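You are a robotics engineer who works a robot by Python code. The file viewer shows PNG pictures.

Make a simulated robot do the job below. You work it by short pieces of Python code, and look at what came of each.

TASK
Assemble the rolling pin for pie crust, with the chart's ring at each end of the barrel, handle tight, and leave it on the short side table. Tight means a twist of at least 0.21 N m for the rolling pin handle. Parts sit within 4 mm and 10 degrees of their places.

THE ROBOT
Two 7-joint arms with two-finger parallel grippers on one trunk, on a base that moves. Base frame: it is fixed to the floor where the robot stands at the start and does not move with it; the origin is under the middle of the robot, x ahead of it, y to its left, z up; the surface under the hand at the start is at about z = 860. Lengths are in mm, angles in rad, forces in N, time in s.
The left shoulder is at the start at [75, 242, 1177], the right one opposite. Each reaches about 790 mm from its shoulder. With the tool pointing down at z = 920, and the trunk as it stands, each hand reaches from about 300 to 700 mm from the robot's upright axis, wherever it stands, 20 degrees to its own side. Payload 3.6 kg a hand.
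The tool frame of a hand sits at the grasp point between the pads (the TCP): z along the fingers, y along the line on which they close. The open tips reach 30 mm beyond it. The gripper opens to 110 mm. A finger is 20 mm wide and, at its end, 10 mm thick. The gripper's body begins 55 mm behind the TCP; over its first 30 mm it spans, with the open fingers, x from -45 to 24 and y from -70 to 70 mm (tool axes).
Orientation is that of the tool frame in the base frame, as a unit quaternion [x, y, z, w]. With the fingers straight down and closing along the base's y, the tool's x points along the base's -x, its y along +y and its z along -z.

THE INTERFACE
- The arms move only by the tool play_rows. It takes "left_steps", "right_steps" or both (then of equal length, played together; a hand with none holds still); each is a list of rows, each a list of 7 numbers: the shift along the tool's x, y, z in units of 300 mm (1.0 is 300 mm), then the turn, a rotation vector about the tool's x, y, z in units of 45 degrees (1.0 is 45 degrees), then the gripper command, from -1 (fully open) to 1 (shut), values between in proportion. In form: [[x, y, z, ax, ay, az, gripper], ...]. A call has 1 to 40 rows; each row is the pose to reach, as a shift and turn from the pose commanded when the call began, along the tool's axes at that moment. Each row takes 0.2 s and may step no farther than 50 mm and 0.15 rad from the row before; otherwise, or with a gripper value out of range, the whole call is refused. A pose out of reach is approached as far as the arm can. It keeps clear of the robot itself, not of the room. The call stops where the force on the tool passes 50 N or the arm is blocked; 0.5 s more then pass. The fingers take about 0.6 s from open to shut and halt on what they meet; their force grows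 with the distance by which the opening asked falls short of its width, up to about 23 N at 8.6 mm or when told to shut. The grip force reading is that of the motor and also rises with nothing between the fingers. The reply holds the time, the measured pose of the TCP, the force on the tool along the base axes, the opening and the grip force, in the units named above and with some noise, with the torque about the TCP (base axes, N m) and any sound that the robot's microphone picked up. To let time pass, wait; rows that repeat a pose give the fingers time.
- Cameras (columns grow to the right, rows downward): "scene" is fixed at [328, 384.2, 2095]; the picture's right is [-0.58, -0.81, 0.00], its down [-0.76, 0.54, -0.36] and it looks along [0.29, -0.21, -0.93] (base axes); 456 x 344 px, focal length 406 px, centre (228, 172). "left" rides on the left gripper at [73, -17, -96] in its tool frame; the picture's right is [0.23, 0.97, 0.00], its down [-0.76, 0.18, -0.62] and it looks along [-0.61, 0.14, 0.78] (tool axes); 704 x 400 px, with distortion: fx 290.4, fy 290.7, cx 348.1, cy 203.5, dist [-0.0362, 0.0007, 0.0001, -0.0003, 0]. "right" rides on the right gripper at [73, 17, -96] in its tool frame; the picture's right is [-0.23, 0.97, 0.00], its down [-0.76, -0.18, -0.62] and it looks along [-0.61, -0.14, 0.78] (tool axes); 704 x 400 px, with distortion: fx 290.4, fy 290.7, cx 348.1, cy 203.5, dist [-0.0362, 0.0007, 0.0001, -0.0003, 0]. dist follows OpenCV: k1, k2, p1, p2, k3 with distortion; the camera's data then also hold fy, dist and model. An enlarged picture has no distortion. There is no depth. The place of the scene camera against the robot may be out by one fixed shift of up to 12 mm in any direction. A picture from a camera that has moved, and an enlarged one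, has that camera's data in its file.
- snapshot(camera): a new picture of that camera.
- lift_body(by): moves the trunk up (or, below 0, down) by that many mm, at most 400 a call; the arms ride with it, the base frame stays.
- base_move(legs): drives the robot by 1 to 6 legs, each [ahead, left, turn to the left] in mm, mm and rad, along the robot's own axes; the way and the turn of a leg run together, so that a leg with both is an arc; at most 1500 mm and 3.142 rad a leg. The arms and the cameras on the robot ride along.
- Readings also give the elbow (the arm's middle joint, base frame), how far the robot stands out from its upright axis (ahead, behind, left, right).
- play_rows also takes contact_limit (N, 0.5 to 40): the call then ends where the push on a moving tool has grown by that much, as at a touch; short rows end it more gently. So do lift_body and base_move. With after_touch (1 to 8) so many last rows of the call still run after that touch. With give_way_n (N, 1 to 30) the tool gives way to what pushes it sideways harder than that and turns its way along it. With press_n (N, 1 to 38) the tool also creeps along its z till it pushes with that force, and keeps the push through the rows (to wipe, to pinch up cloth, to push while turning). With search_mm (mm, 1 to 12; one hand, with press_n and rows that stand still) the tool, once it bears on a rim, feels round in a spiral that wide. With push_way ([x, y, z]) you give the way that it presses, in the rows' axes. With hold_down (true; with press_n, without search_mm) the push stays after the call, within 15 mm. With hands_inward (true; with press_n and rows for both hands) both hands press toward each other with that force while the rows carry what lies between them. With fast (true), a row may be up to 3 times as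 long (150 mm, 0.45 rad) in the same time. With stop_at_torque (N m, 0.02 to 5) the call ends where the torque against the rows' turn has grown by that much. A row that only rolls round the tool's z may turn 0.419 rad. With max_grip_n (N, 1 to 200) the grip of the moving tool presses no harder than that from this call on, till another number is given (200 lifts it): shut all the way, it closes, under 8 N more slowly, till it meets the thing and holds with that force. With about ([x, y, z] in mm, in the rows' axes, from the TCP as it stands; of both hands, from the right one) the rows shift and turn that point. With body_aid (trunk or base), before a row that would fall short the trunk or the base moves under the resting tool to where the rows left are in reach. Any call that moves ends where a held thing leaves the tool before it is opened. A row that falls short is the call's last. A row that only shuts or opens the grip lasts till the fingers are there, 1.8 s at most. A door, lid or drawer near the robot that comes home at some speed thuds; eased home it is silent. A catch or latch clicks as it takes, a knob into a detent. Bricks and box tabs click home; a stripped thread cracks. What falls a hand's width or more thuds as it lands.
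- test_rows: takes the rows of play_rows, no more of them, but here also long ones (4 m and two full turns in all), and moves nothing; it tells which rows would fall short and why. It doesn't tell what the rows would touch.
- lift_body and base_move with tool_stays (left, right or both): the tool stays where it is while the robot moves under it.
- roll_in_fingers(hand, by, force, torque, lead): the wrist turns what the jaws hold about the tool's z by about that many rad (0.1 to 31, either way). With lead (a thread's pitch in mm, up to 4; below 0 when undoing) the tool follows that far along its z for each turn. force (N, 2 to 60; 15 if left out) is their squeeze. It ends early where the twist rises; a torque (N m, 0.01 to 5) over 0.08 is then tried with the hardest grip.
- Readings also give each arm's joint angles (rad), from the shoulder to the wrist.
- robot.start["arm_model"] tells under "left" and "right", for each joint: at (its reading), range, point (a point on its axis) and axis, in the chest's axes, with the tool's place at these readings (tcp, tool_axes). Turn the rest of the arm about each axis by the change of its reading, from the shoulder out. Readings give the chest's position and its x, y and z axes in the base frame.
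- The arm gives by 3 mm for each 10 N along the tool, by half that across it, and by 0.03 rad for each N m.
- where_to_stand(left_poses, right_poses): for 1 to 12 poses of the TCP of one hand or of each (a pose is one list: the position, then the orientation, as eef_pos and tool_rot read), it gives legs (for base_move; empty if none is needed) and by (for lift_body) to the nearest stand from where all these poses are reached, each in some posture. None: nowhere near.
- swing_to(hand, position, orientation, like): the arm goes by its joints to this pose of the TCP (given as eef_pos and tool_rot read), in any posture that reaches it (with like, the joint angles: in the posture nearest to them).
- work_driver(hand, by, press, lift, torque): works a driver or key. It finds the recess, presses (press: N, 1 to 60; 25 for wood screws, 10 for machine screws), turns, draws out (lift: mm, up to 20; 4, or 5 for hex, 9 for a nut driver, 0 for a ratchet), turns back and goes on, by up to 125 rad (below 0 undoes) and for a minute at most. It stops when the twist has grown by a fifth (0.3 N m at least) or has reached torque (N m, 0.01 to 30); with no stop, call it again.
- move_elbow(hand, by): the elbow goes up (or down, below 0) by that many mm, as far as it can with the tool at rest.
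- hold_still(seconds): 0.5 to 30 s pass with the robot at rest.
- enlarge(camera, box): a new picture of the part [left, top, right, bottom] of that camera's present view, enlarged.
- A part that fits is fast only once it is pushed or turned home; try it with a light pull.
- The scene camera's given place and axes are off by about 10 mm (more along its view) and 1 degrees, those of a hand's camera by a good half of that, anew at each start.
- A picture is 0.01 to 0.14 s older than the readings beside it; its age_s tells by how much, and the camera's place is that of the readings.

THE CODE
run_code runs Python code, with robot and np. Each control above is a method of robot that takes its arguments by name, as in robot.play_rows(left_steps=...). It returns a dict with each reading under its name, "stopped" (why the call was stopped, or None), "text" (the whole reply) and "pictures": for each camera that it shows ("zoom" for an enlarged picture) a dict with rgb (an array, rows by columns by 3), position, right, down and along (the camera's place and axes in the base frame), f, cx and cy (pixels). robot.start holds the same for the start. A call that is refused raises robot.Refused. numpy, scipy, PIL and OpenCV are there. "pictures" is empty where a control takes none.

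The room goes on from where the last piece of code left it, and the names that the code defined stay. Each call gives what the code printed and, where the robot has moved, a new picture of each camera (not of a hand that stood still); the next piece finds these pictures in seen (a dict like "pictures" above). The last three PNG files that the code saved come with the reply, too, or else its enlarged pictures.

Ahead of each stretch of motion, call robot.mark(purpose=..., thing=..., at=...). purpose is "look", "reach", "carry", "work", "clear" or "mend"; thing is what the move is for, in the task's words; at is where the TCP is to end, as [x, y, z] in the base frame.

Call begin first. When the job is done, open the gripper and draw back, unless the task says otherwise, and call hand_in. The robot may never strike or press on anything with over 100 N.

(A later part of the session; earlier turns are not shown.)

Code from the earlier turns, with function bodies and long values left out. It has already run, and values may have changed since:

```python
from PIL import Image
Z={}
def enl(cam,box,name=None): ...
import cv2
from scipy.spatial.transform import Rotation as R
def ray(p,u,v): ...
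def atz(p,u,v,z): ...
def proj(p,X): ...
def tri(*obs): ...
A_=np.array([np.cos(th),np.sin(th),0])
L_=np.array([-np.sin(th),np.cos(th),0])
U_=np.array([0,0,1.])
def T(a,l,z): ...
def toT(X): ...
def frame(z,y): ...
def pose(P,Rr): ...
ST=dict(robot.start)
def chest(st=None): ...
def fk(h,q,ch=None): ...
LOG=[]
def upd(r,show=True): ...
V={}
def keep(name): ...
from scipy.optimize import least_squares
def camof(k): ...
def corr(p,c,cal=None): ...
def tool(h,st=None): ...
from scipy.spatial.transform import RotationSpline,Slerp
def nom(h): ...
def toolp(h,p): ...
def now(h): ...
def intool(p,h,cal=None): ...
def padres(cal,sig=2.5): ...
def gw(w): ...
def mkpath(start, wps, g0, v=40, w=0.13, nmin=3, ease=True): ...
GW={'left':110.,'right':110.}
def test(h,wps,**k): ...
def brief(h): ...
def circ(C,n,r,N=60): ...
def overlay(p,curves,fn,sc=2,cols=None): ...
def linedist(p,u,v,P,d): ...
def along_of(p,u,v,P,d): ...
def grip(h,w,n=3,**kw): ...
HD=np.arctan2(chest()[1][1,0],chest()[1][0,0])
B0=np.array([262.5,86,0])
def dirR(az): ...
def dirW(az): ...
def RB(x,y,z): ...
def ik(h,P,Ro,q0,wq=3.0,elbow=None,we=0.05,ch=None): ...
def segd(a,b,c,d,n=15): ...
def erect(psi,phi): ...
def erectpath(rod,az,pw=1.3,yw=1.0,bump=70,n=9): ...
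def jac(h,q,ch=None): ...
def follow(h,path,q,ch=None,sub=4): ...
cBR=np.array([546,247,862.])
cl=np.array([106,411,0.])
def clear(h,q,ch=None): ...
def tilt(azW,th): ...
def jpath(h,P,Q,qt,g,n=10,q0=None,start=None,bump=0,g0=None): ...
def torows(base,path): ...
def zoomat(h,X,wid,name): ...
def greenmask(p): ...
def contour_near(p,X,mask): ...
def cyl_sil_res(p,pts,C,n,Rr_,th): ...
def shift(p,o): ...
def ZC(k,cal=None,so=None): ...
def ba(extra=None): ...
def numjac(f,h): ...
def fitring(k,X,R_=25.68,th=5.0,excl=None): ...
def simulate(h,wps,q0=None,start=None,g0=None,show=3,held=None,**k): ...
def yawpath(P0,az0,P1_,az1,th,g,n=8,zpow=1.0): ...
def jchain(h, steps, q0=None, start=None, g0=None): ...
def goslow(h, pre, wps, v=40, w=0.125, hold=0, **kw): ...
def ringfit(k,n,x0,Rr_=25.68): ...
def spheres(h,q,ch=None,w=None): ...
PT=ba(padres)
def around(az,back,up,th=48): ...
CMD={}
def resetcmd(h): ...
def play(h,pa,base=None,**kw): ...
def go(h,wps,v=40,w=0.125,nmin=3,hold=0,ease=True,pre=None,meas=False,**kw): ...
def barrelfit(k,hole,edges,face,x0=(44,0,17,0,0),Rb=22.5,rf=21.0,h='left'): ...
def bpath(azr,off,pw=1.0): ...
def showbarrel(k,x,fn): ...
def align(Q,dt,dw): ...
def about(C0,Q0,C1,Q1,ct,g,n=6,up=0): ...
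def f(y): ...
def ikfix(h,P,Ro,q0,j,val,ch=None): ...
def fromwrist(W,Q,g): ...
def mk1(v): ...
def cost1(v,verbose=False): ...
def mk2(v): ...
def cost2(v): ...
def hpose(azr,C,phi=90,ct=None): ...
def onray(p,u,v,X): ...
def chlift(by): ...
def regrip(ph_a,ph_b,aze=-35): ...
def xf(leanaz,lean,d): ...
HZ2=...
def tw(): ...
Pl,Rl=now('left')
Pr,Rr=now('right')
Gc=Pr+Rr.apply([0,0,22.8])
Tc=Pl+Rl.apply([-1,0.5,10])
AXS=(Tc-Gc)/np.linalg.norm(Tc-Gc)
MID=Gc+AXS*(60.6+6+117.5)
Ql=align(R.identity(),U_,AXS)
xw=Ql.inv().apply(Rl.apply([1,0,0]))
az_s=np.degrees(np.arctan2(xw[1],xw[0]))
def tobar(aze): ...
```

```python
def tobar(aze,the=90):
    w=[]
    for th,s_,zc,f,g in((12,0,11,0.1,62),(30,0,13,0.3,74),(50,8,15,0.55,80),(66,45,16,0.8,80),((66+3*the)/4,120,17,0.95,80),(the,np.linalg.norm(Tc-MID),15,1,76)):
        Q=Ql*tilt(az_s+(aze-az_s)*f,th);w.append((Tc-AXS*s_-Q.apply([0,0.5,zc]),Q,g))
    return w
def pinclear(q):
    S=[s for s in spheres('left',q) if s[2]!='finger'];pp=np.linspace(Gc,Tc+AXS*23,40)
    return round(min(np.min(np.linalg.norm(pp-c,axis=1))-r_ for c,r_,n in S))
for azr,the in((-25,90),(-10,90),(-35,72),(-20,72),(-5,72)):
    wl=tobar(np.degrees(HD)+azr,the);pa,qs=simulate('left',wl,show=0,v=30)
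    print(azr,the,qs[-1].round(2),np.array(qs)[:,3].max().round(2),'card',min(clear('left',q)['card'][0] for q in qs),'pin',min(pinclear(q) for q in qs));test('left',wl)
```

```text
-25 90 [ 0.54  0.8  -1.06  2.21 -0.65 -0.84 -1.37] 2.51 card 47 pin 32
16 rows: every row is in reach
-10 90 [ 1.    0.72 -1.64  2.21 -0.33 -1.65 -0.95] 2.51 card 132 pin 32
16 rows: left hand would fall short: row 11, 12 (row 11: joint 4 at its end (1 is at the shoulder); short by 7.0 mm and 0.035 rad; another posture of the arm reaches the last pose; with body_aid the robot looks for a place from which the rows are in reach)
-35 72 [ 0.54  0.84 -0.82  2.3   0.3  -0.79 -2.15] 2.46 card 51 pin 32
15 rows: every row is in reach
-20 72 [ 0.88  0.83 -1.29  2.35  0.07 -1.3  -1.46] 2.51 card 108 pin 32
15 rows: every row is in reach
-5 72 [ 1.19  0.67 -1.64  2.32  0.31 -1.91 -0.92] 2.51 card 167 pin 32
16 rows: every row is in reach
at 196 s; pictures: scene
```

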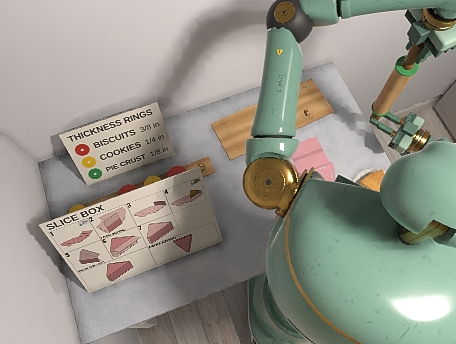

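```python
aze=np.degrees(HD)-5;wl=[]
for th,s_,zc,f,g in((0,0,10,0.0,50),(12,0,11,0.1,66),(30,0,13,0.35,78),(50,8,15,0.65,82),(60,50,16,0.9,82),(68,125,17,1,80),(80,np.linalg.norm(Tc-MID),15,1,74)):
    Q=Ql*tilt(az_s+(aze-az_s)*f,th);wl.append((Tc-AXS*s_-Q.apply([0,0.5,zc]),Q,g))
wl=wl[1:]
pa,qs=simulate('left',wl,show=0,v=30,g0=50)
mc=min(clear('left',q)['card'][0] for q in qs);mp=min(pinclear(q) for q in qs)
print(qs[-1].round(2),np.array(qs)[:,3].max().round(2),mc,mp)
tt=robot.test_rows(left_steps=torows(now('left'),pa))['text'];print(tt)
if 'every row' in tt and mc>90 and mp>28:
    robot.mark(purpose='reach',thing='rolling pin',at=[float(u) for u in wl[-1][0]])
    c0=CMD['left']
    r=go('left',wl,v=30,pre=[(c0[0],c0[1],54)])
    p=enl('left',[120,0,600,273],'l52')
    overlay(ZC('l52'),[circ(MID+AXS*s_,AXS,22.5) for s_ in(-50,0,50)],'o2.png')
    p=zoomat('scene',MID,130,'s20');overlay(ZC('s20'),[circ(MID+AXS*s_,AXS,25.7) for s_ in(-118,123)],'s.png')
```

```text
[ 1.26  0.65 -1.82  2.28  0.16 -1.97 -0.76] 2.48 176 32
every row is in reach
stopped: None | t 200.2 | P [ 544.3 -296.7 1186.3] z [ 0.311 -0.95  -0.016] x [ 0.015 -0.012  1.   ]
 F [-0.6, 1.0, 0.2] T [0.04, 0.02, -0.02] w 74.9 gf 0.1 q [1.251, 0.649, -1.794, 2.276, 0.143, -1.95, -0.789] elb [747.5, -9.6, 1243.1]
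 extra {"left joints allow a turn about the tool's z of": [3.142, -5.236], 'stops so far': 1}
 err [ 0.6 -2.8  1. ] [-0.06 -0.31 -0.25]
at 200 s; pictures: scene, left, o2.png, s.png
```

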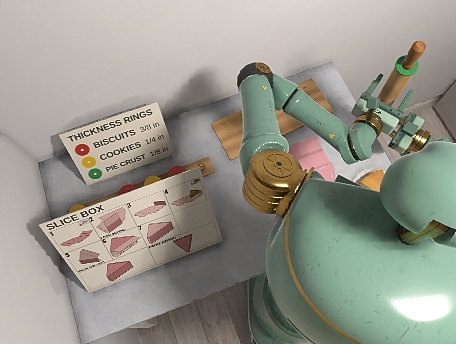

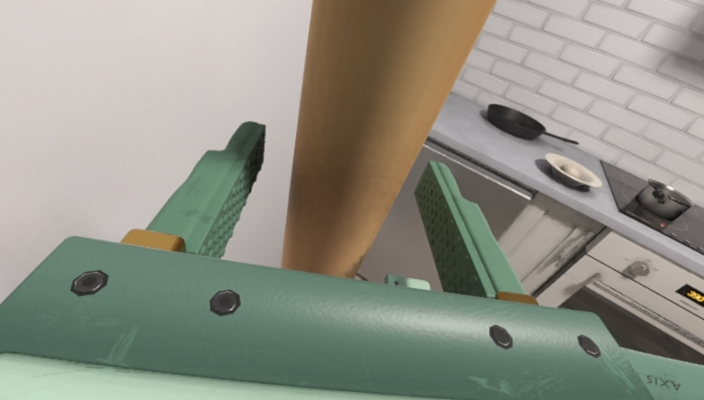

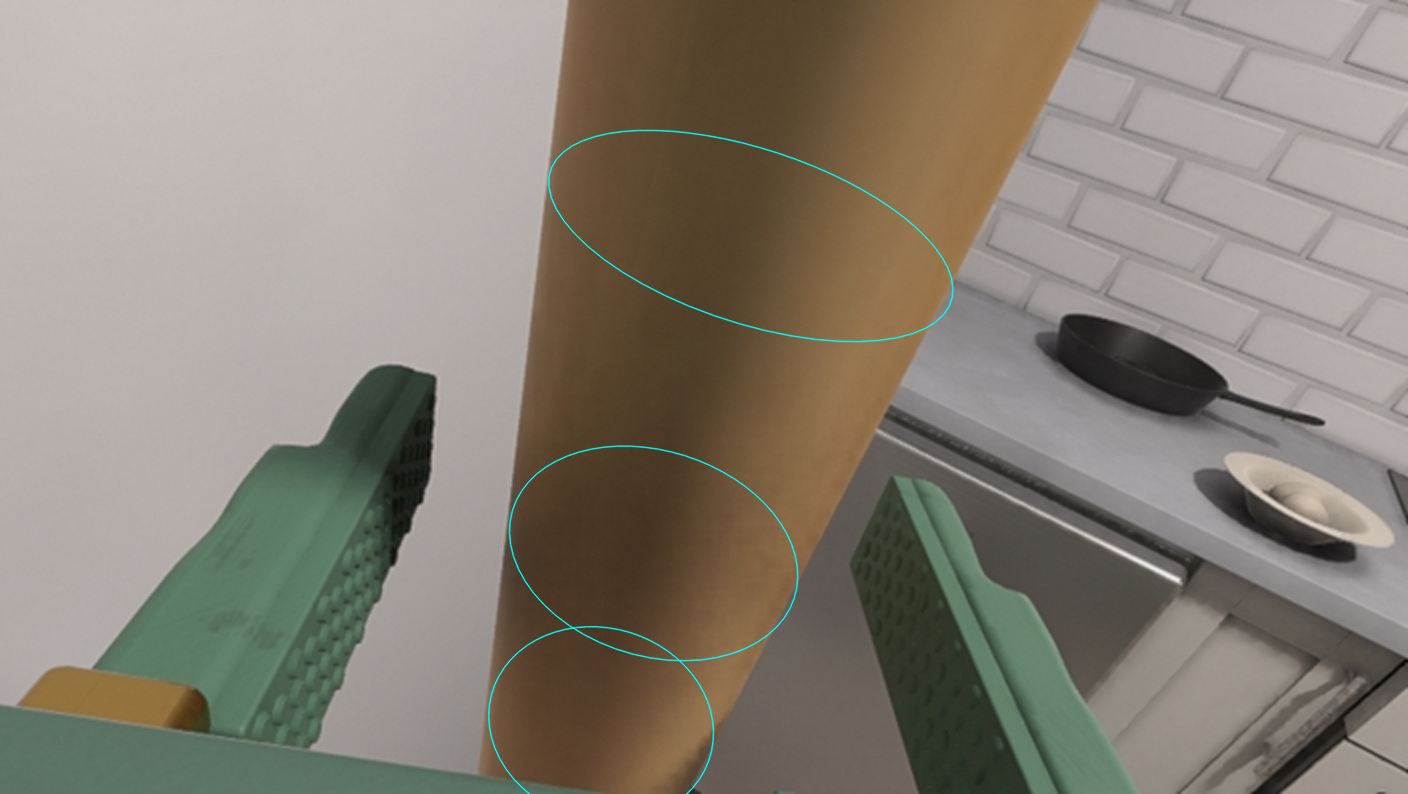

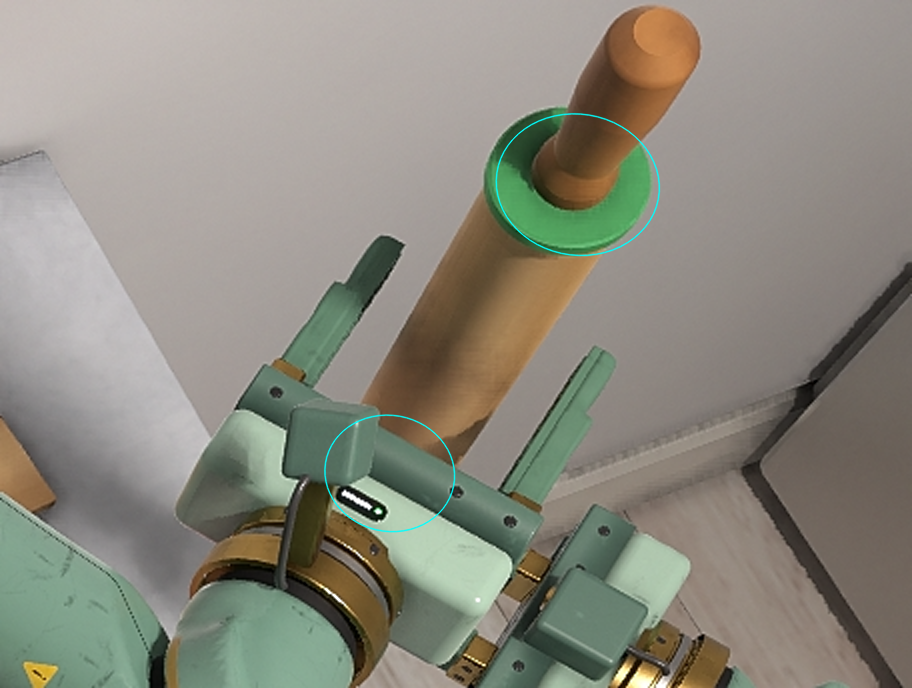

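```python
r=grip('left',0,2);GP=now('left')
if 42<ST['left_gripper_width']<46 and ST['left_gripper_force']>18:
    resetcmd('right');Pr,Rr=CMD['right']
    wr=[(Pr-Rr.apply([0,0,45])+U_*5,Rr,70),(Pr-Rr.apply([0,0,110])-dirR(0)*70+U_*60,Rr,70)]
    test('right',wr)
    robot.mark(purpose='clear',thing='rolling pin',at=[float(u) for u in wr[-1][0]])
    r=go('right',wr,v=28,pre=[(Pr,Rr,64)],hold=1)
    brief('left');print(ST.get('left_mean force'))
pin_c=GP[1].inv().apply(MID-GP[0]);pin_d=GP[1].inv().apply(AXS);print(pin_c,pin_d)
p=enl('left',[120,0,600,273],'l53')
overlay(intool(p,'left'),[circ(pin_c+pin_d*s_,pin_d,22.5) for s_ in(-50,0,50)],'o2.png')
```

```text
stopped: None | t 201.1 | P [ 544.9 -294.5 1187.9] z [ 0.311 -0.95  -0.018] x [ 0.018 -0.013  1.   ]
 F [-0.1, -0.2, 0.0] T [-0.04, 0.0, -0.05] w 44.3 gf 22.8 q [1.251, 0.653, -1.792, 2.278, 0.145, -1.95, -0.791] elb [748.5, -10.3, 1243.0]
 extra {'left_mean force': [0.35, -0.07, 0.25], 'right_mean force': [-0.28, 0.36, -3.76], "left joints allow a turn about the tool's z of": [3.142, -5.236], 'stops so far': 1}
7 rows: every row is in reach
stopped: None | t 203.7 | P [ 401.5 -313.7 1064.6] z [ 0.947  0.32  -0.002] x [ 0.045 -0.14  -0.989]
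 F [0.0, 0.1, -0.7] T [0.0, 0.02, 0.0] w 71.0 gf 0.1 q [1.147, 0.696, -1.838, 1.592, -2.525, -0.771, -2.478] elb [-17.2, -320.9, 1222.0]
 extra {"right joints allow a turn about the tool's z of": [5.76, -0.698], 'stops so far': 1}
 err [ 0.7 -1.6  0.3] [-0.03  0.06  0.11]
stopped: None | t 203.7 | P [ 544.9 -296.1 1185.9] z [ 0.311 -0.95  -0.021] x [ 0.015 -0.017  1.   ]
 F [-0.6, 0.4, 0.2] T [0.04, 0.03, 0.03] w 44.3 gf 23.7 q [1.251, 0.651, -1.791, 2.278, 0.15, -1.95, -0.792] elb [748.5, -10.3, 1243.0]
 extra {"right joints allow a turn about the tool's z of": [5.76, -0.698], 'stops so far': 1}
[0.35, -0.07, 0.25]
[-2.677  1.349 14.232] [ 0.985 -0.002 -0.173]
at 204 s; pictures: scene, right, left, o2.png
```

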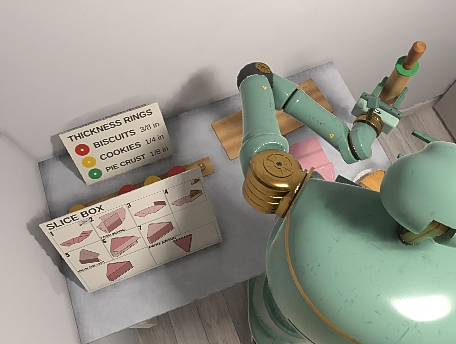

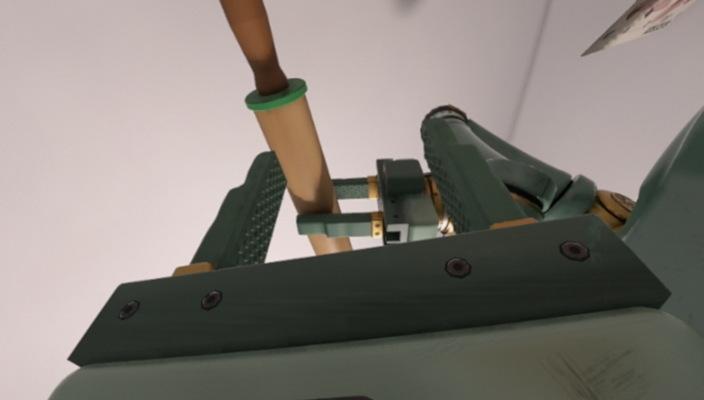

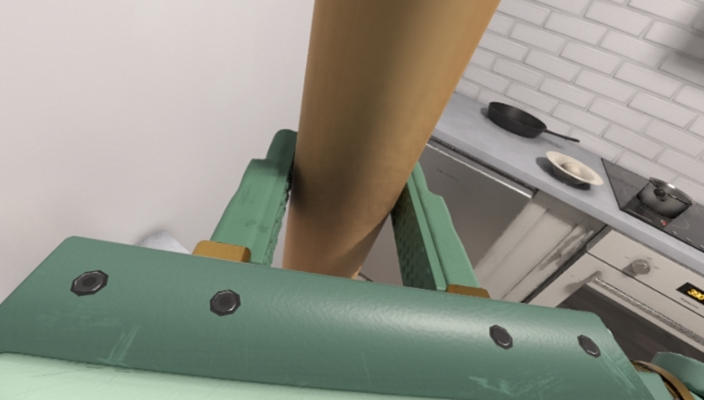

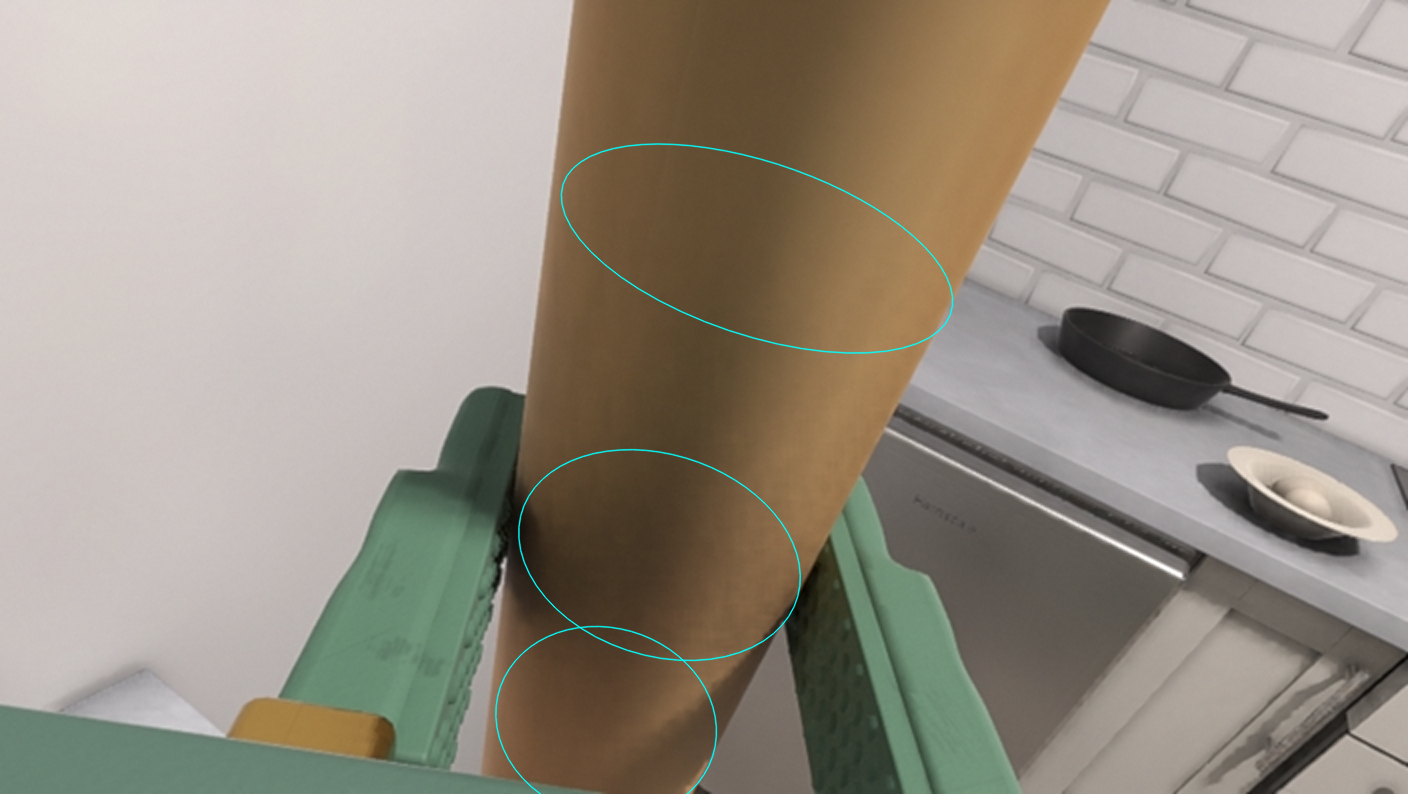

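```python
p=enl('right',[190,30,370,132],'r18');Image.fromarray(p['rgb']).save('s.png')
d=-A_*330
robot.mark(purpose='carry',thing='rolling pin',at=[float(u) for u in T(-560,20,1186)])
r=upd(robot.base_move(legs=[[float(d@dirR(0)),float(d@dirR(90)),0],[0,0,float(np.radians(-122))]]));resetcmd('left');resetcmd('right')
```

```text
time_s: 211.5
left_eef_pos: [-532.1, 124.6, 1187.2]
left_tool_rot: [0.08, 0.709, 0.085, -0.695]
left_force: [0.8, 0.3, -0.9]
left_wrist_torque: [-0.02, -0.07, 0.03]
left_gripper_width: 44.3
left_gripper_force: 22.8
left_joint angles: [1.251, 0.651, -1.791, 2.278, 0.15, -1.95, -0.792]
left_elbow: [-394.7, -199.7, 1246.1]
right_eef_pos: [-469.8, 256.8, 1064.4]
right_tool_rot: [-0.519, -0.482, 0.584, -0.398]
right_force: [-0.2, -0.3, 0.7]
right_wrist_torque: [-0.02, 0.04, 0.02]
right_gripper_width: 71.0
right_gripper_force: 0.0
right_joint angles: [1.147, 0.696, -1.838, 1.59, -2.525, -0.773, -2.478]
right_elbow: [-259.4, 618.4, 1223.6]
trunk travel left (down, up): [-458.0, 305.0]
robot x, y, heading: [-59.5, 163.5, 3.004]
stands out: [495.0, 325.0, 475.0, 493.0]
chest position: [-74.3, 167.2, 1344.0]
chest axes: [[-0.9891, 0.1403, -0.044], [-0.1404, -0.9901, -0.0001], [-0.0435, 0.0061, 0.999]]
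stops so far: 1
at 211 s; pictures: scene, right, left, s.png
```

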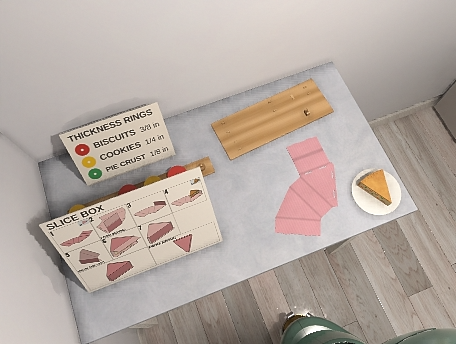

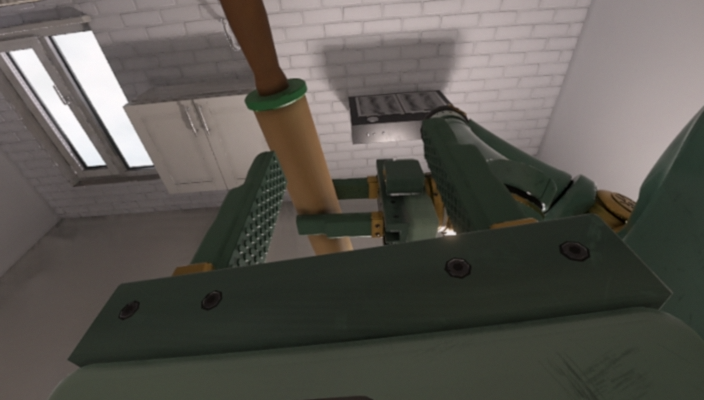

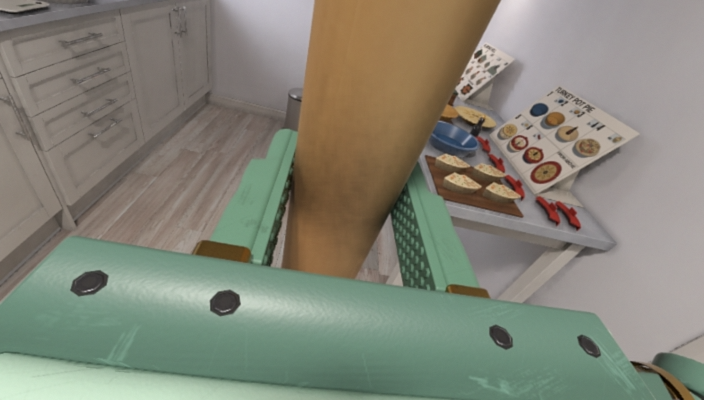

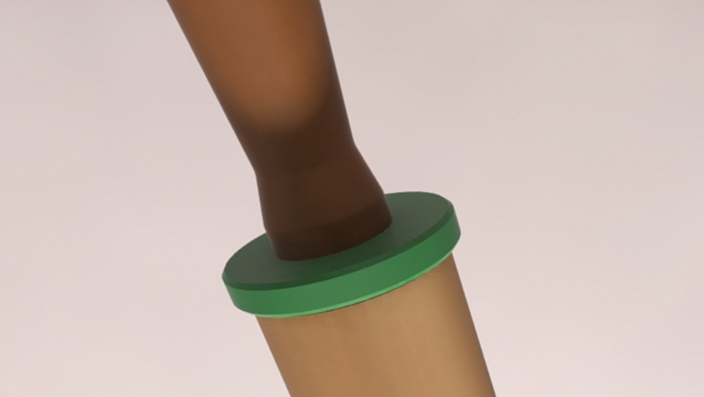

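```python
keep('v6');L6=corr(V['v6']['left'],'left')
p=enl('left',[380,20,700,202],'l54')
p=enl('left',[340,130,660,312],'l55')
p=enl('left',[120,0,380,148],'l56')
print('corner',toT(atz(L6,612,243,860)).round(),'far wall',toT(atz(L6,213,101,0)).round(),toT(atz(L6,285,119,0)).round(),'cab',toT(atz(L6,60,243,0)).round())
```

```text
corner [-1007.   834.   860.] far wall [-3125. -1059.     0.] [-3092.  -374.     0.] cab [-1316. -1096.     0.]
at 211 s; pictures: 696_zoom.png, 697_zoom.png, 698_zoom.png
```

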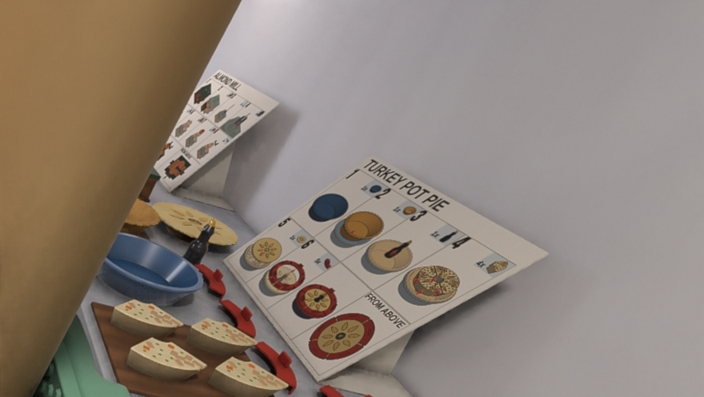

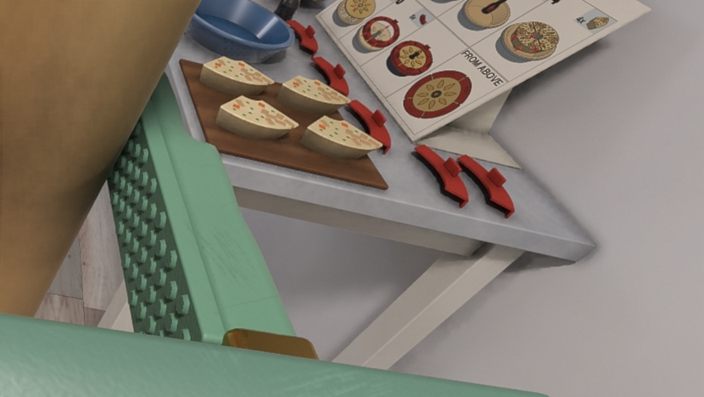

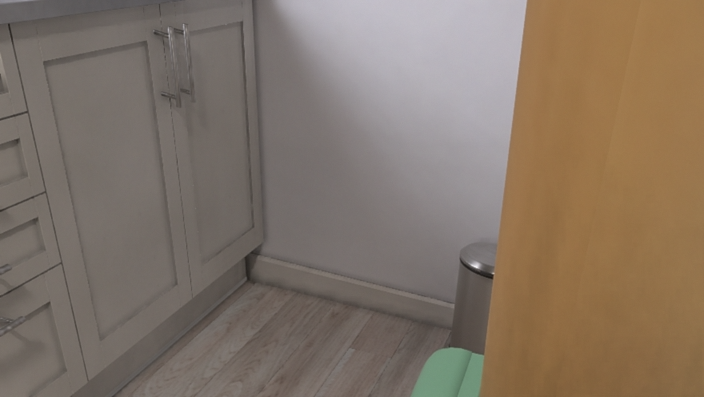

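```python
robot.mark(purpose='carry',thing='rolling pin',at=[float(u) for u in T(-1500,-480,1186)])
r=upd(robot.base_move(legs=[[1000,370,0]]));resetcmd('left');resetcmd('right')
```

```text
time_s: 223.3
left_eef_pos: [-1595.7, -130.2, 1185.9]
left_tool_rot: [0.071, 0.71, 0.077, -0.696]
left_force: [0.2, -1.0, -1.1]
left_wrist_torque: [-0.01, -0.06, 0.01]
left_gripper_width: 44.3
left_gripper_force: 23.1
left_joint angles: [1.25, 0.651, -1.792, 2.276, 0.147, -1.948, -0.792]
left_elbow: [-1451.5, -450.1, 1242.4]
right_eef_pos: [-1538.1, 2.7, 1063.3]
right_tool_rot: [-0.514, -0.487, 0.578, -0.406]
right_force: [0.5, -0.3, -0.9]
right_wrist_torque: [0.02, 0.01, 0.04]
right_gripper_width: 71.0
right_gripper_force: 0.0
right_joint angles: [1.147, 0.696, -1.838, 1.59, -2.525, -0.773, -2.478]
right_elbow: [-1335.3, 371.3, 1222.5]
trunk travel left (down, up): [-458.0, 305.0]
robot x, y, heading: [-1127.8, -77.6, 3.025]
stands out: [496.0, 283.0, 475.0, 493.0]
chest position: [-1141.3, -75.4, 1343.6]
chest axes: [[-0.9924, 0.1147, -0.0441], [-0.1147, -0.9934, -0.0005], [-0.0439, 0.0046, 0.999]]
stops so far: 1
at 223 s; pictures: scene, right, left
```

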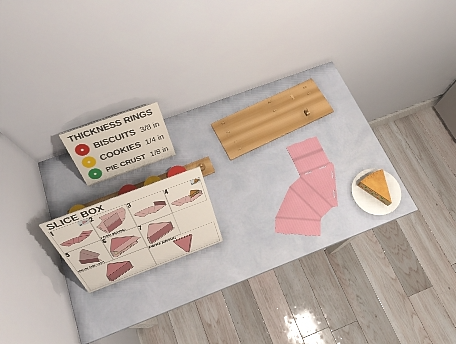

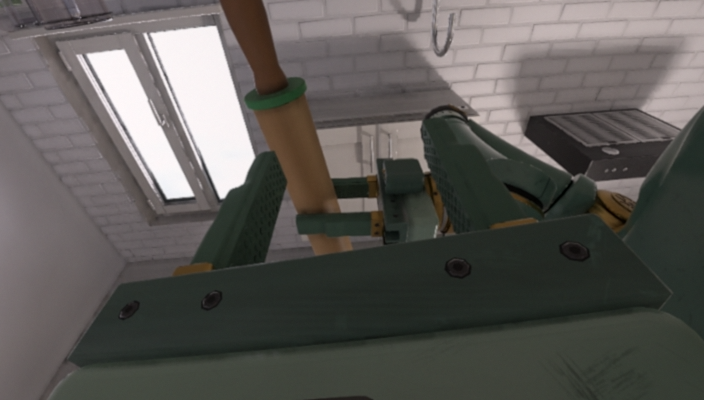

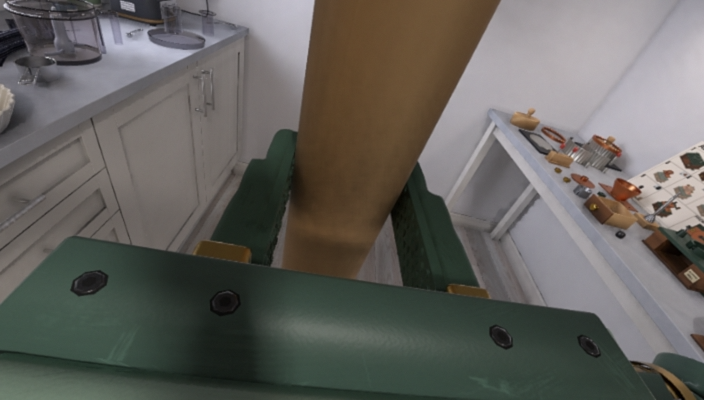

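```python
keep('v7');L7=corr(V['v7']['left'],'left')
p=enl('left',[430,90,704,246],'l57')
p=enl('left',[440,210,704,360],'l58')
for z in(800,830,860): print(z,[toT(atz(L7,u,v,z)).round() for u,v in((490,110),(560,200),(620,275),(690,355))],toT(atz(L6,612,243,z)).round(),toT(atz(ZC('l55'),165,75,z)).round())
print('legs',toT(atz(L7,494,238,0)).round(),'wall',toT(atz(L7,455,222,0)).round())
# top-down view of the wall table from both pictures
def ortho(p,z,a0,a1,l0,l1,s=2.0):
    aa,ll=np.meshgrid(np.arange(a0,a1,s),np.arange(l1,l0,-s));X=aa[...,None]*A_+ll[...,None]*L_+U_*z-p['position']
    zc=X@p['along'];x=X@p['right']/zc;y=X@p['down']/zc
    if p.get('dist') is not None: r2=x*x+y*y;c=1+p['dist'][0]*r2+p['dist'][1]*r2*r2;x,y=x*c,y*c;zc=np.where(r2>3,-1,zc)
    u=np.where(zc>0,p['cx']+p['f']*x,-1);v=p['cy']+p['f']*y
    return cv2.remap(p['rgb'],u.astype(np.float32),v.astype(np.float32),cv2.INTER_LINEAR)
Image.fromarray(np.vstack([ortho(L6,830,-3200,-900,200,1000),ortho(L7,830,-3200,-900,200,1000)])).save('o.png')
Image.fromarray(Z['l57']['rgb']).save('a.png');Image.fromarray(Z['l58']['rgb']).save('b.png')
```

```text
800 [array([-3180.,   410.,   800.]), array([-2280.,   359.,   800.]), array([-1940.,   355.,   800.]), array([-1720.,   382.,   800.])] [-1091.   964.   800.] [-1319.   326.   800.]
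830 [array([-3064.,   348.,   830.]), array([-2223.,   301.,   830.]), array([-1906.,   297.,   830.]), array([-1700.,   322.,   830.])] [-1049.   899.   830.] [-1262.   303.   830.]
860 [array([-2949.,   287.,   860.]), array([-2167.,   242.,   860.]), array([-1873.,   239.,   860.]), array([-1681.,   263.,   860.])] [-1007.   834.   860.] [-1205.   280.   860.]
legs [-2958.   837.     0.] wall [-3046.   543.     0.]
at 223 s; pictures: o.png, a.png, b.png
```

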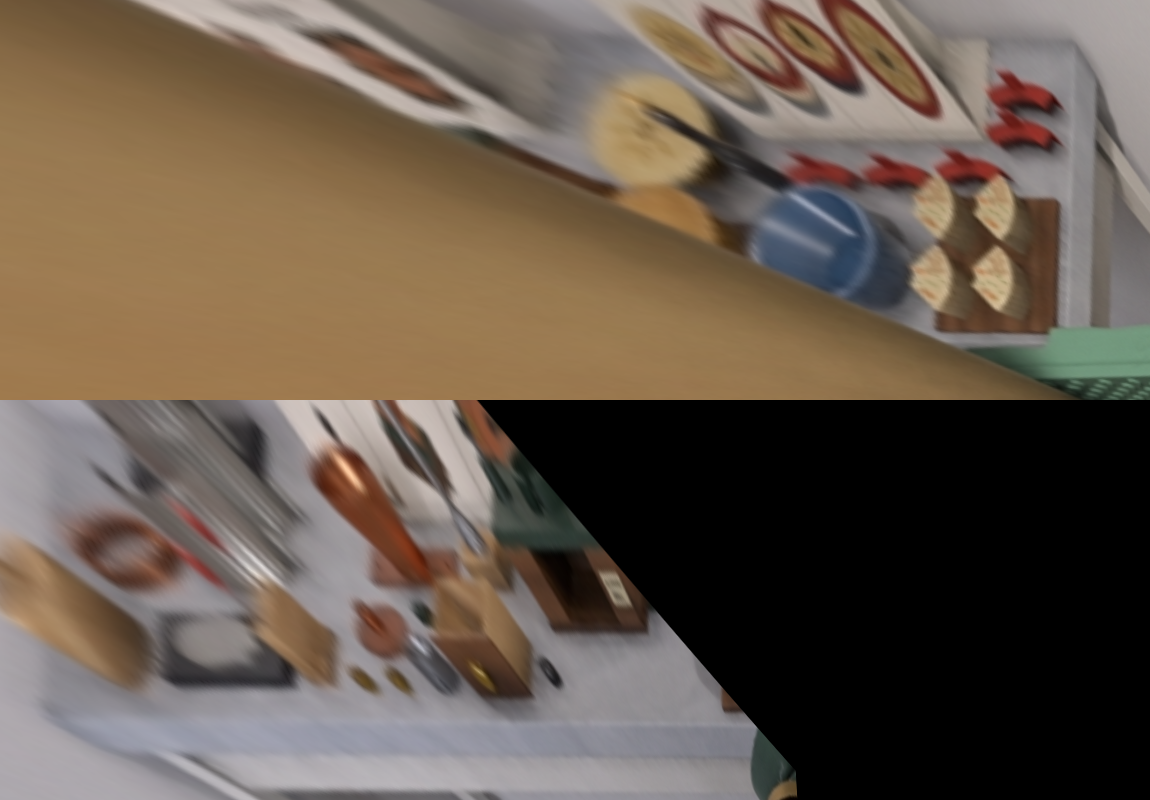

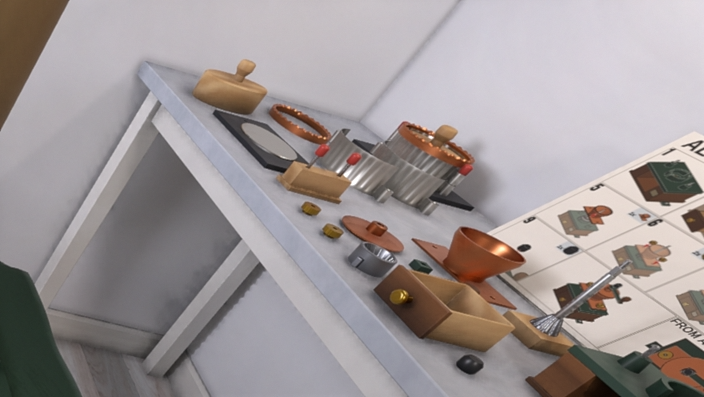

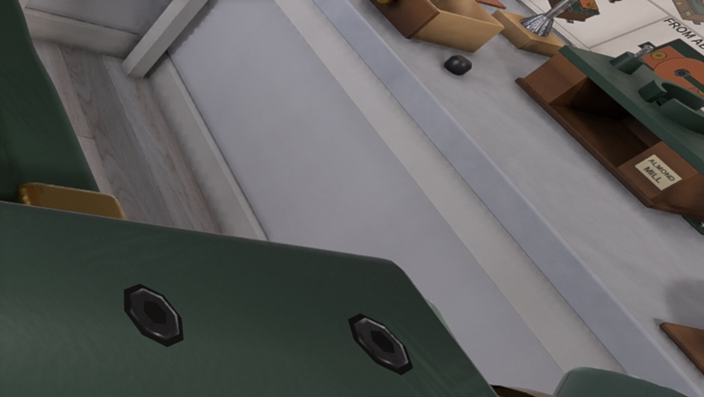

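```python
def basepose():
    c,C=chest();hd=np.arctan2(C[1,0],C[0,0]);bow=-C[2,0];return c*[1,1,0]-np.array([np.cos(hd),np.sin(hd),0])*(1+bow*358),hd
b,hd=basepose();print(toT(b),np.degrees(hd)+14)
turn=(np.radians(-14)-hd)%(2*np.pi);d=T(70,100,0)-b
robot.mark(purpose='carry',thing='rolling pin',at=[float(u) for u in T(553,270,899)])
r=upd(robot.base_move(legs=[[0,0,float(turn)],[float(d@A_),float(d@L_),0]]));resetcmd('left');resetcmd('right')
```

```text
[-1072.51   -347.101     0.   ] 187.4070986625099
time_s: 243.9
left_eef_pos: [584.5, 66.7, 1186.2]
left_tool_rot: [0.705, -0.118, 0.689, 0.122]
left_force: [0.3, 0.0, 0.1]
left_wrist_torque: [0.04, 0.07, 0.0]
left_gripper_width: 44.3
left_gripper_force: 22.3
left_joint angles: [1.25, 0.649, -1.794, 2.272, 0.145, -1.946, -0.791]
left_elbow: [485.0, 402.6, 1243.8]
right_eef_pos: [508.7, -56.1, 1064.6]
right_tool_rot: [-0.453, 0.544, 0.366, 0.605]
right_force: [0.2, -0.3, 0.1]
right_wrist_torque: [0.01, -0.03, -0.01]
right_gripper_width: 71.0
right_gripper_force: 0.0
right_joint angles: [1.147, 0.696, -1.838, 1.59, -2.525, -0.773, -2.478]
right_elbow: [259.9, -393.9, 1220.8]
trunk travel left (down, up): [-458.0, 305.0]
robot x, y, heading: [109.5, 78.0, -0.252]
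stands out: [495.0, 302.0, 474.0, 494.0]
chest position: [127.2, 75.3, 1344.2]
chest axes: [[0.968, -0.247, -0.0438], [0.2473, 0.9689, 0.0003], [0.0424, -0.0111, 0.999]]
stops so far: 1
at 244 s; pictures: scene, right, left
```

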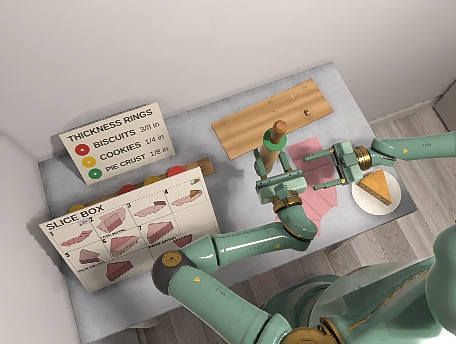

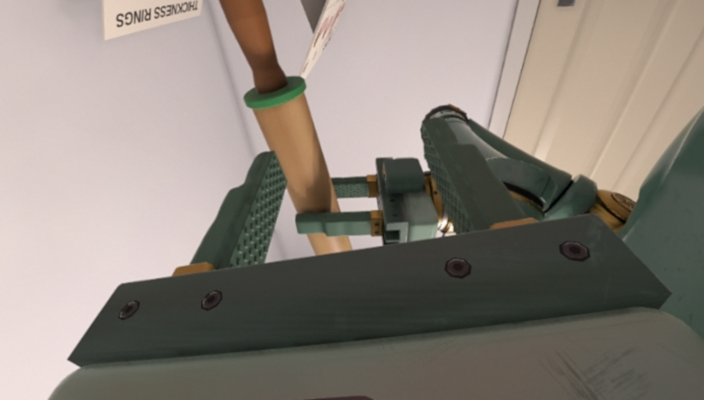

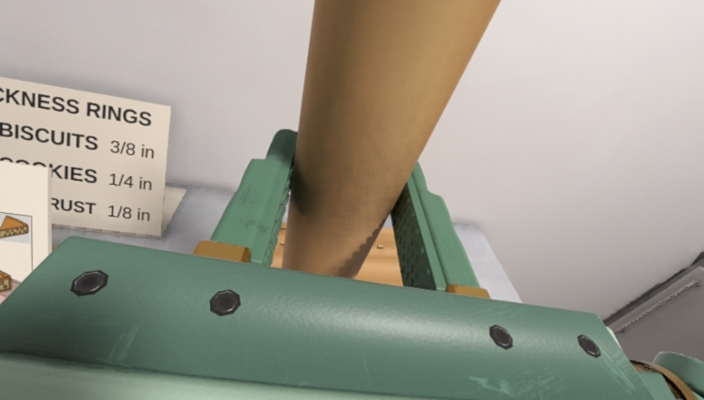

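```python
keep('v8');L8=corr(V['v8']['left'],'left');b,hd=basepose();print(toT(b),np.degrees(hd)+14)
HD_old,B0_old=HD,B0.copy();HD=hd
print(proj(L8,PT['cardTR']),'(50,166)',proj(L8,PT['trayFL']),'(284,223)',proj(L8,T(799,415,860)),'(162,238)')
p=enl('left',[200,0,560,205],'l59');p=enl('left',[200,100,520,282],'l60')
pt=intool(V['v8']['left'],'left')
E=[(314,5),(306,65),(298,125),(286,225),(282,265),(497,5),(458,80),(419,155),(383,225),(356,272)]
def f(x):
    C=np.array([0,x[0],x[1]]);d=np.array([1,x[2],x[3]]);d/=np.linalg.norm(d);return [abs(linedist(pt,u,v,C,d))-22.5 for u,v in E]
s=least_squares(f,[0,13,0,-0.18]);print(s.x,s.fun.round(2),np.degrees(np.arctan(s.x[3])))
pin_d=np.array([1,s.x[2],s.x[3]]);pin_d/=np.linalg.norm(pin_d);pin_c=np.array([0,s.x[0],s.x[1]])-pin_d*2
Sc=corr(V['v7']['scene'],'scene')
print('pink',[toT(atz(Sc,u,v,861)).round() for u,v in((275,233),(276,215),(289,187),(287,147))],'tray',toT(PT['trayNL']).round(),toT(PT['trayFL']).round(),'rack',toT(PT['rackNR']).round(),'card',toT(cBR).round(),'edge',toT(atz(Sc,250,277,860)).round())
def pincurves(C,d): return [circ(C+d*s_,d,r_) for s_,r_ in((-208,8),(-200,14),(-124,13),(-121,25.7),(0,22.5),(121,25.7),(124,13),(200,14),(208,8))]+[[C-d*208,C+d*208]]
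CP=T(562,270,885.7);dp=dirW(-14+3)
overlay(Sc,pincurves(CP,dp),'o.png',sc=3)
Pl,Rl=now('left');p=zoomat('scene',Pl+Rl.apply(pin_c+pin_d*135),76,'s21');Image.fromarray(p['rgb']).save('s.png')
p=enl('right',[190,0,450,148],'r19');overlay(ZC('r19'),pincurves(Pl+Rl.apply(pin_c),Rl.apply(pin_d)),'o2.png')
```

```text
[ 88.525 103.927   0.   ] -0.31444365848002676
[ 49.908 171.467] (50,166) [261.926 222.89 ] (284,223) [158.95  237.783] (162,238)
[ 0.084 13.619  0.    -0.182] [-0.13 -0.04  0.14  0.19 -0.17 -0.12 -0.1   0.04  0.5  -0.33] -10.298676833461801
pink [array([429., 215., 861.]), array([480., 188., 861.]), array([549., 111., 861.]), array([679.,  57., 861.])] tray [704. 250. 863.] [856. 262. 861.] rack [686. 312. 862.] card [470. 372. 862.] edge [337. 338. 860.]
at 244 s; pictures: o.png, s.png, o2.png
```

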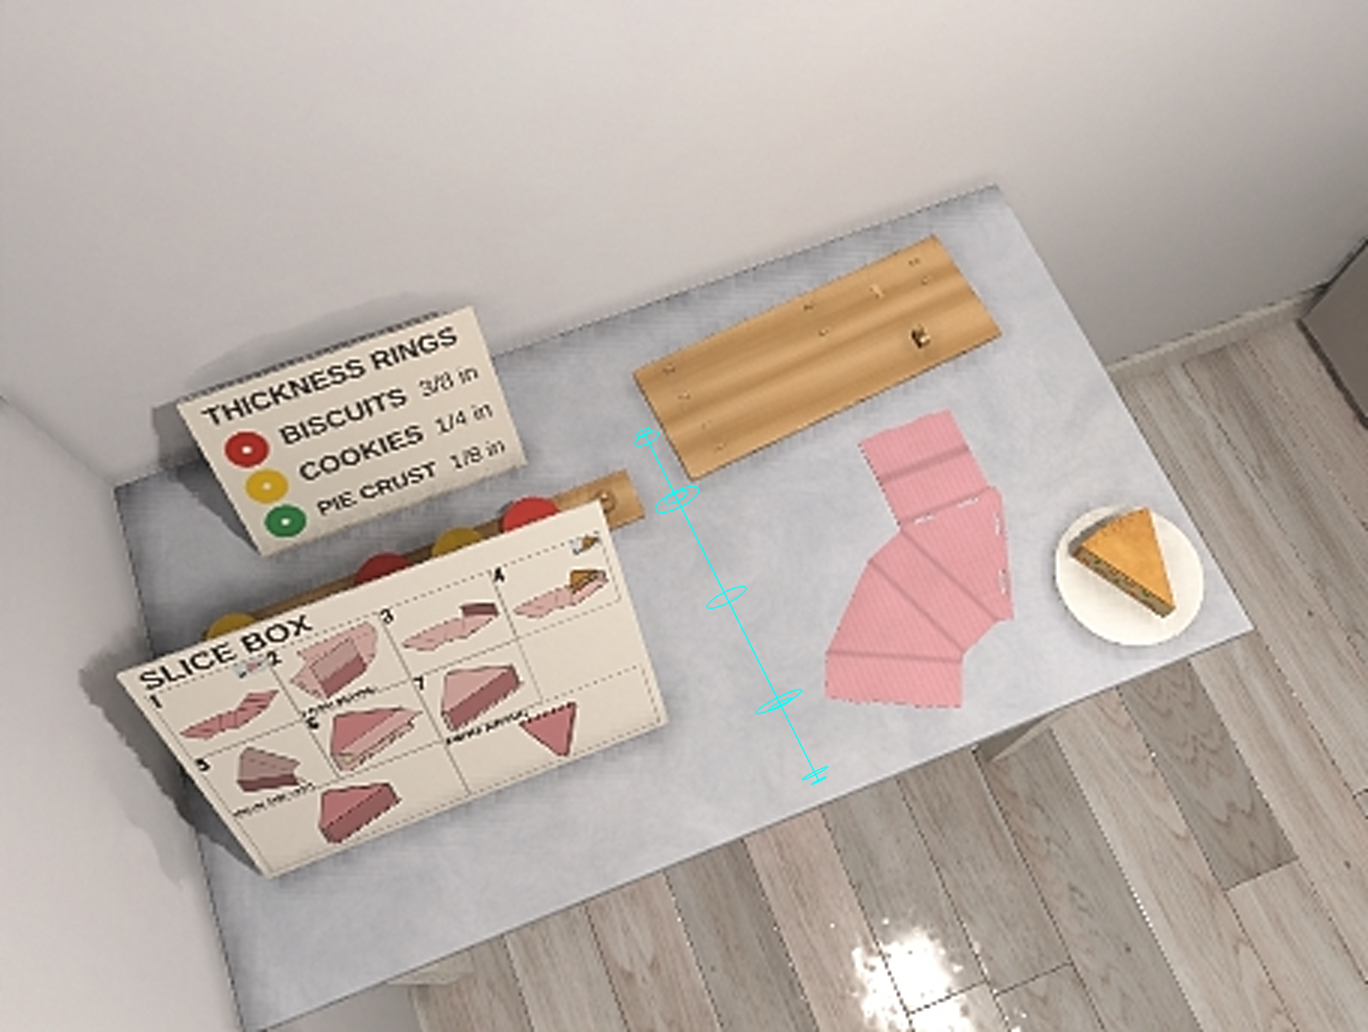

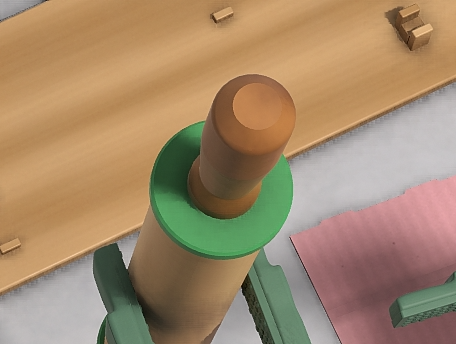

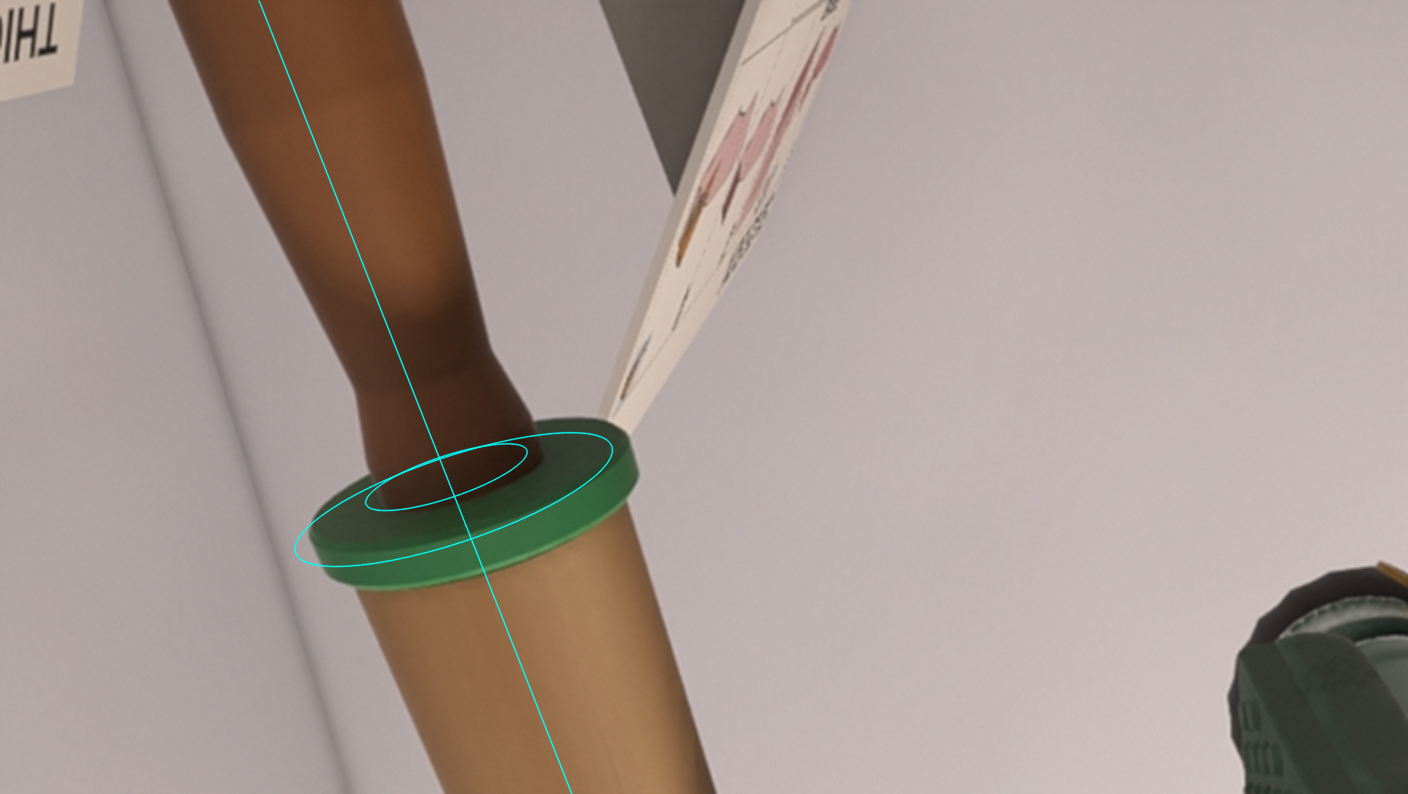

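```python
Qp=align(tilt(-11,10),pin_d,dp);Pl,Rl=CMD['left'];C0=Pl+Rl.apply(pin_c)
sl=Slerp([0,1],R.concatenate([Rl,Qp]));wl=[]
for t,C in((0.3,T(575,222,1135)),(0.6,T(572,238,1070)),(0.88,T(566,252,990)),(1,T(562,266,926))):
    wl.append((C-sl(t).apply(pin_c),sl(t),0))
TIP=T(0,0,3000);HF=T(0,0,2900)
pa,qs=simulate('left',wl+[(CP-Qp.apply(pin_c),Qp,0)],show=2,v=28,w=0.1,held=[pin_c-pin_d*208,pin_c+pin_d*208])
tt=robot.test_rows(left_steps=torows(now('left'),pa))['text'];print(tt)
if 'every row' in tt and min(clear('left',q)['card'][0] for q in qs)>=18:
    robot.mark(purpose='carry',thing='rolling pin',at=[float(u) for u in CP-Qp.apply(pin_c)])
    r=go('left',wl,v=28,w=0.1,hold=2)
    p=enl('left',[0,0,704,400],'l61');Pl,Rl=now('left')
    overlay(ZC('l61'),pincurves(Pl+Rl.apply(pin_c),Rl.apply(pin_d))[2:5]+[[cBR,cBR+(PT['cardTR']-cBR)*0.3],[cBR,cBR+cl*0.5],circ(T(429,215,861),U_,3),circ(T(480,188,861),U_,3),circ(T(549,111,861),U_,3)],'o2.png')
```

```text
1 [ 555.  211. 1178.] [ 1.27  0.67 -1.76  2.28  0.28 -1.91 -0.82] e 0.0 card 137 chart 379 wall 336 283 rod 1457 arm 109 [578. 206. 966.] [ 560.  214. 1382.]
3 [ 560.  217. 1163.] [ 1.3   0.69 -1.7   2.28  0.5  -1.85 -0.88] e 0.0 card 125 chart 365 wall 333 279 rod 1457 arm 111 [543. 212. 951.] [ 603.  219. 1363.]
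5 [ 564.  222. 1146.] [ 1.34  0.7  -1.66  2.25  0.73 -1.78 -0.95] e 0.0 card 116 chart 352 wall 332 276 rod 1457 arm 105 [506. 218. 941.] [ 643.  224. 1334.]
7 [ 565.  228. 1127.] [ 1.37  0.7  -1.64  2.19  0.94 -1.71 -1.03] e 0.0 card 108 chart 340 wall 333 275 rod 1457 arm 100 [470. 224. 937.] [ 679.  230. 1296.]
9 [ 566.  234. 1105.] [ 1.39  0.69 -1.63  2.1   1.14 -1.64 -1.13] e 0.0 card 100 chart 328 wall 335 277 rod 1457 arm 98 [437. 230. 936.] [ 710.  236. 1250.]
11 [ 567.  239. 1080.] [ 1.4   0.67 -1.63  1.98  1.33 -1.59 -1.25] e 0.0 card 86 chart 315 wall 316 282 rod 1457 arm 88 [408. 234. 938.] [ 735.  243. 1195.]
13 [ 567.  244. 1052.] [ 1.38  0.64 -1.63  1.83  1.52 -1.56 -1.38] e 0.0 card 69 chart 302 wall 291 292 rod 1457 arm 79 [385. 238. 943.] [ 754.  249. 1134.]
15 [ 568.  249. 1020.] [ 1.35  0.58 -1.64  1.64  1.71 -1.57 -1.53] e 0.0 card 50 chart 288 wall 269 308 rod 1457 arm 74 [368. 242. 947.] [ 767.  257. 1064.]
17 [567. 259. 974.] [ 1.28  0.5  -1.64  1.4   1.86 -1.59 -1.69] e 0.0 card 32 chart 244 wall 250 329 rod 1457 arm 85 [357. 249. 939.] [771. 269. 982.]
19 [566. 268. 922.] [ 1.19  0.42 -1.63  1.15  1.9  -1.58 -1.86] e 0.0 card 29 chart 205 wall 241 355 rod 1457 arm 114 [354. 257. 908.] [770. 279. 908.]
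21 [566. 270. 899.] [ 1.15  0.39 -1.63  1.08  1.87 -1.54 -1.91] e 0.0 card 33 chart 194 wall 241 363 rod 1457 arm 121 [354. 259. 886.] [770. 281. 886.]
every row is in reach
stopped: None | t 248.9 | P [614.4 121.2 937.8] z [-0.17   0.031 -0.985] x [ 0.967 -0.185 -0.173]
 F [0.9, -0.8, 0.4] T [-0.01, -0.16, -0.02] w 44.5 gf 22.8 q [1.206, 0.431, -1.609, 1.203, 1.911, -1.625, -1.806] elb [493.3, 339.0, 1227.3]
 extra {'left_mean force': [0.05, -0.02, 0.12], 'right_mean force': [0.28, 0.39, 0.3], "left joints allow a turn about the tool's z of": [1.222, -5.236], 'stops so far': 1}
 err [ 0.3 -0.1 -1.6] [-0.13 -0.35  0.16]
at 249 s; pictures: scene, left, o2.png
```

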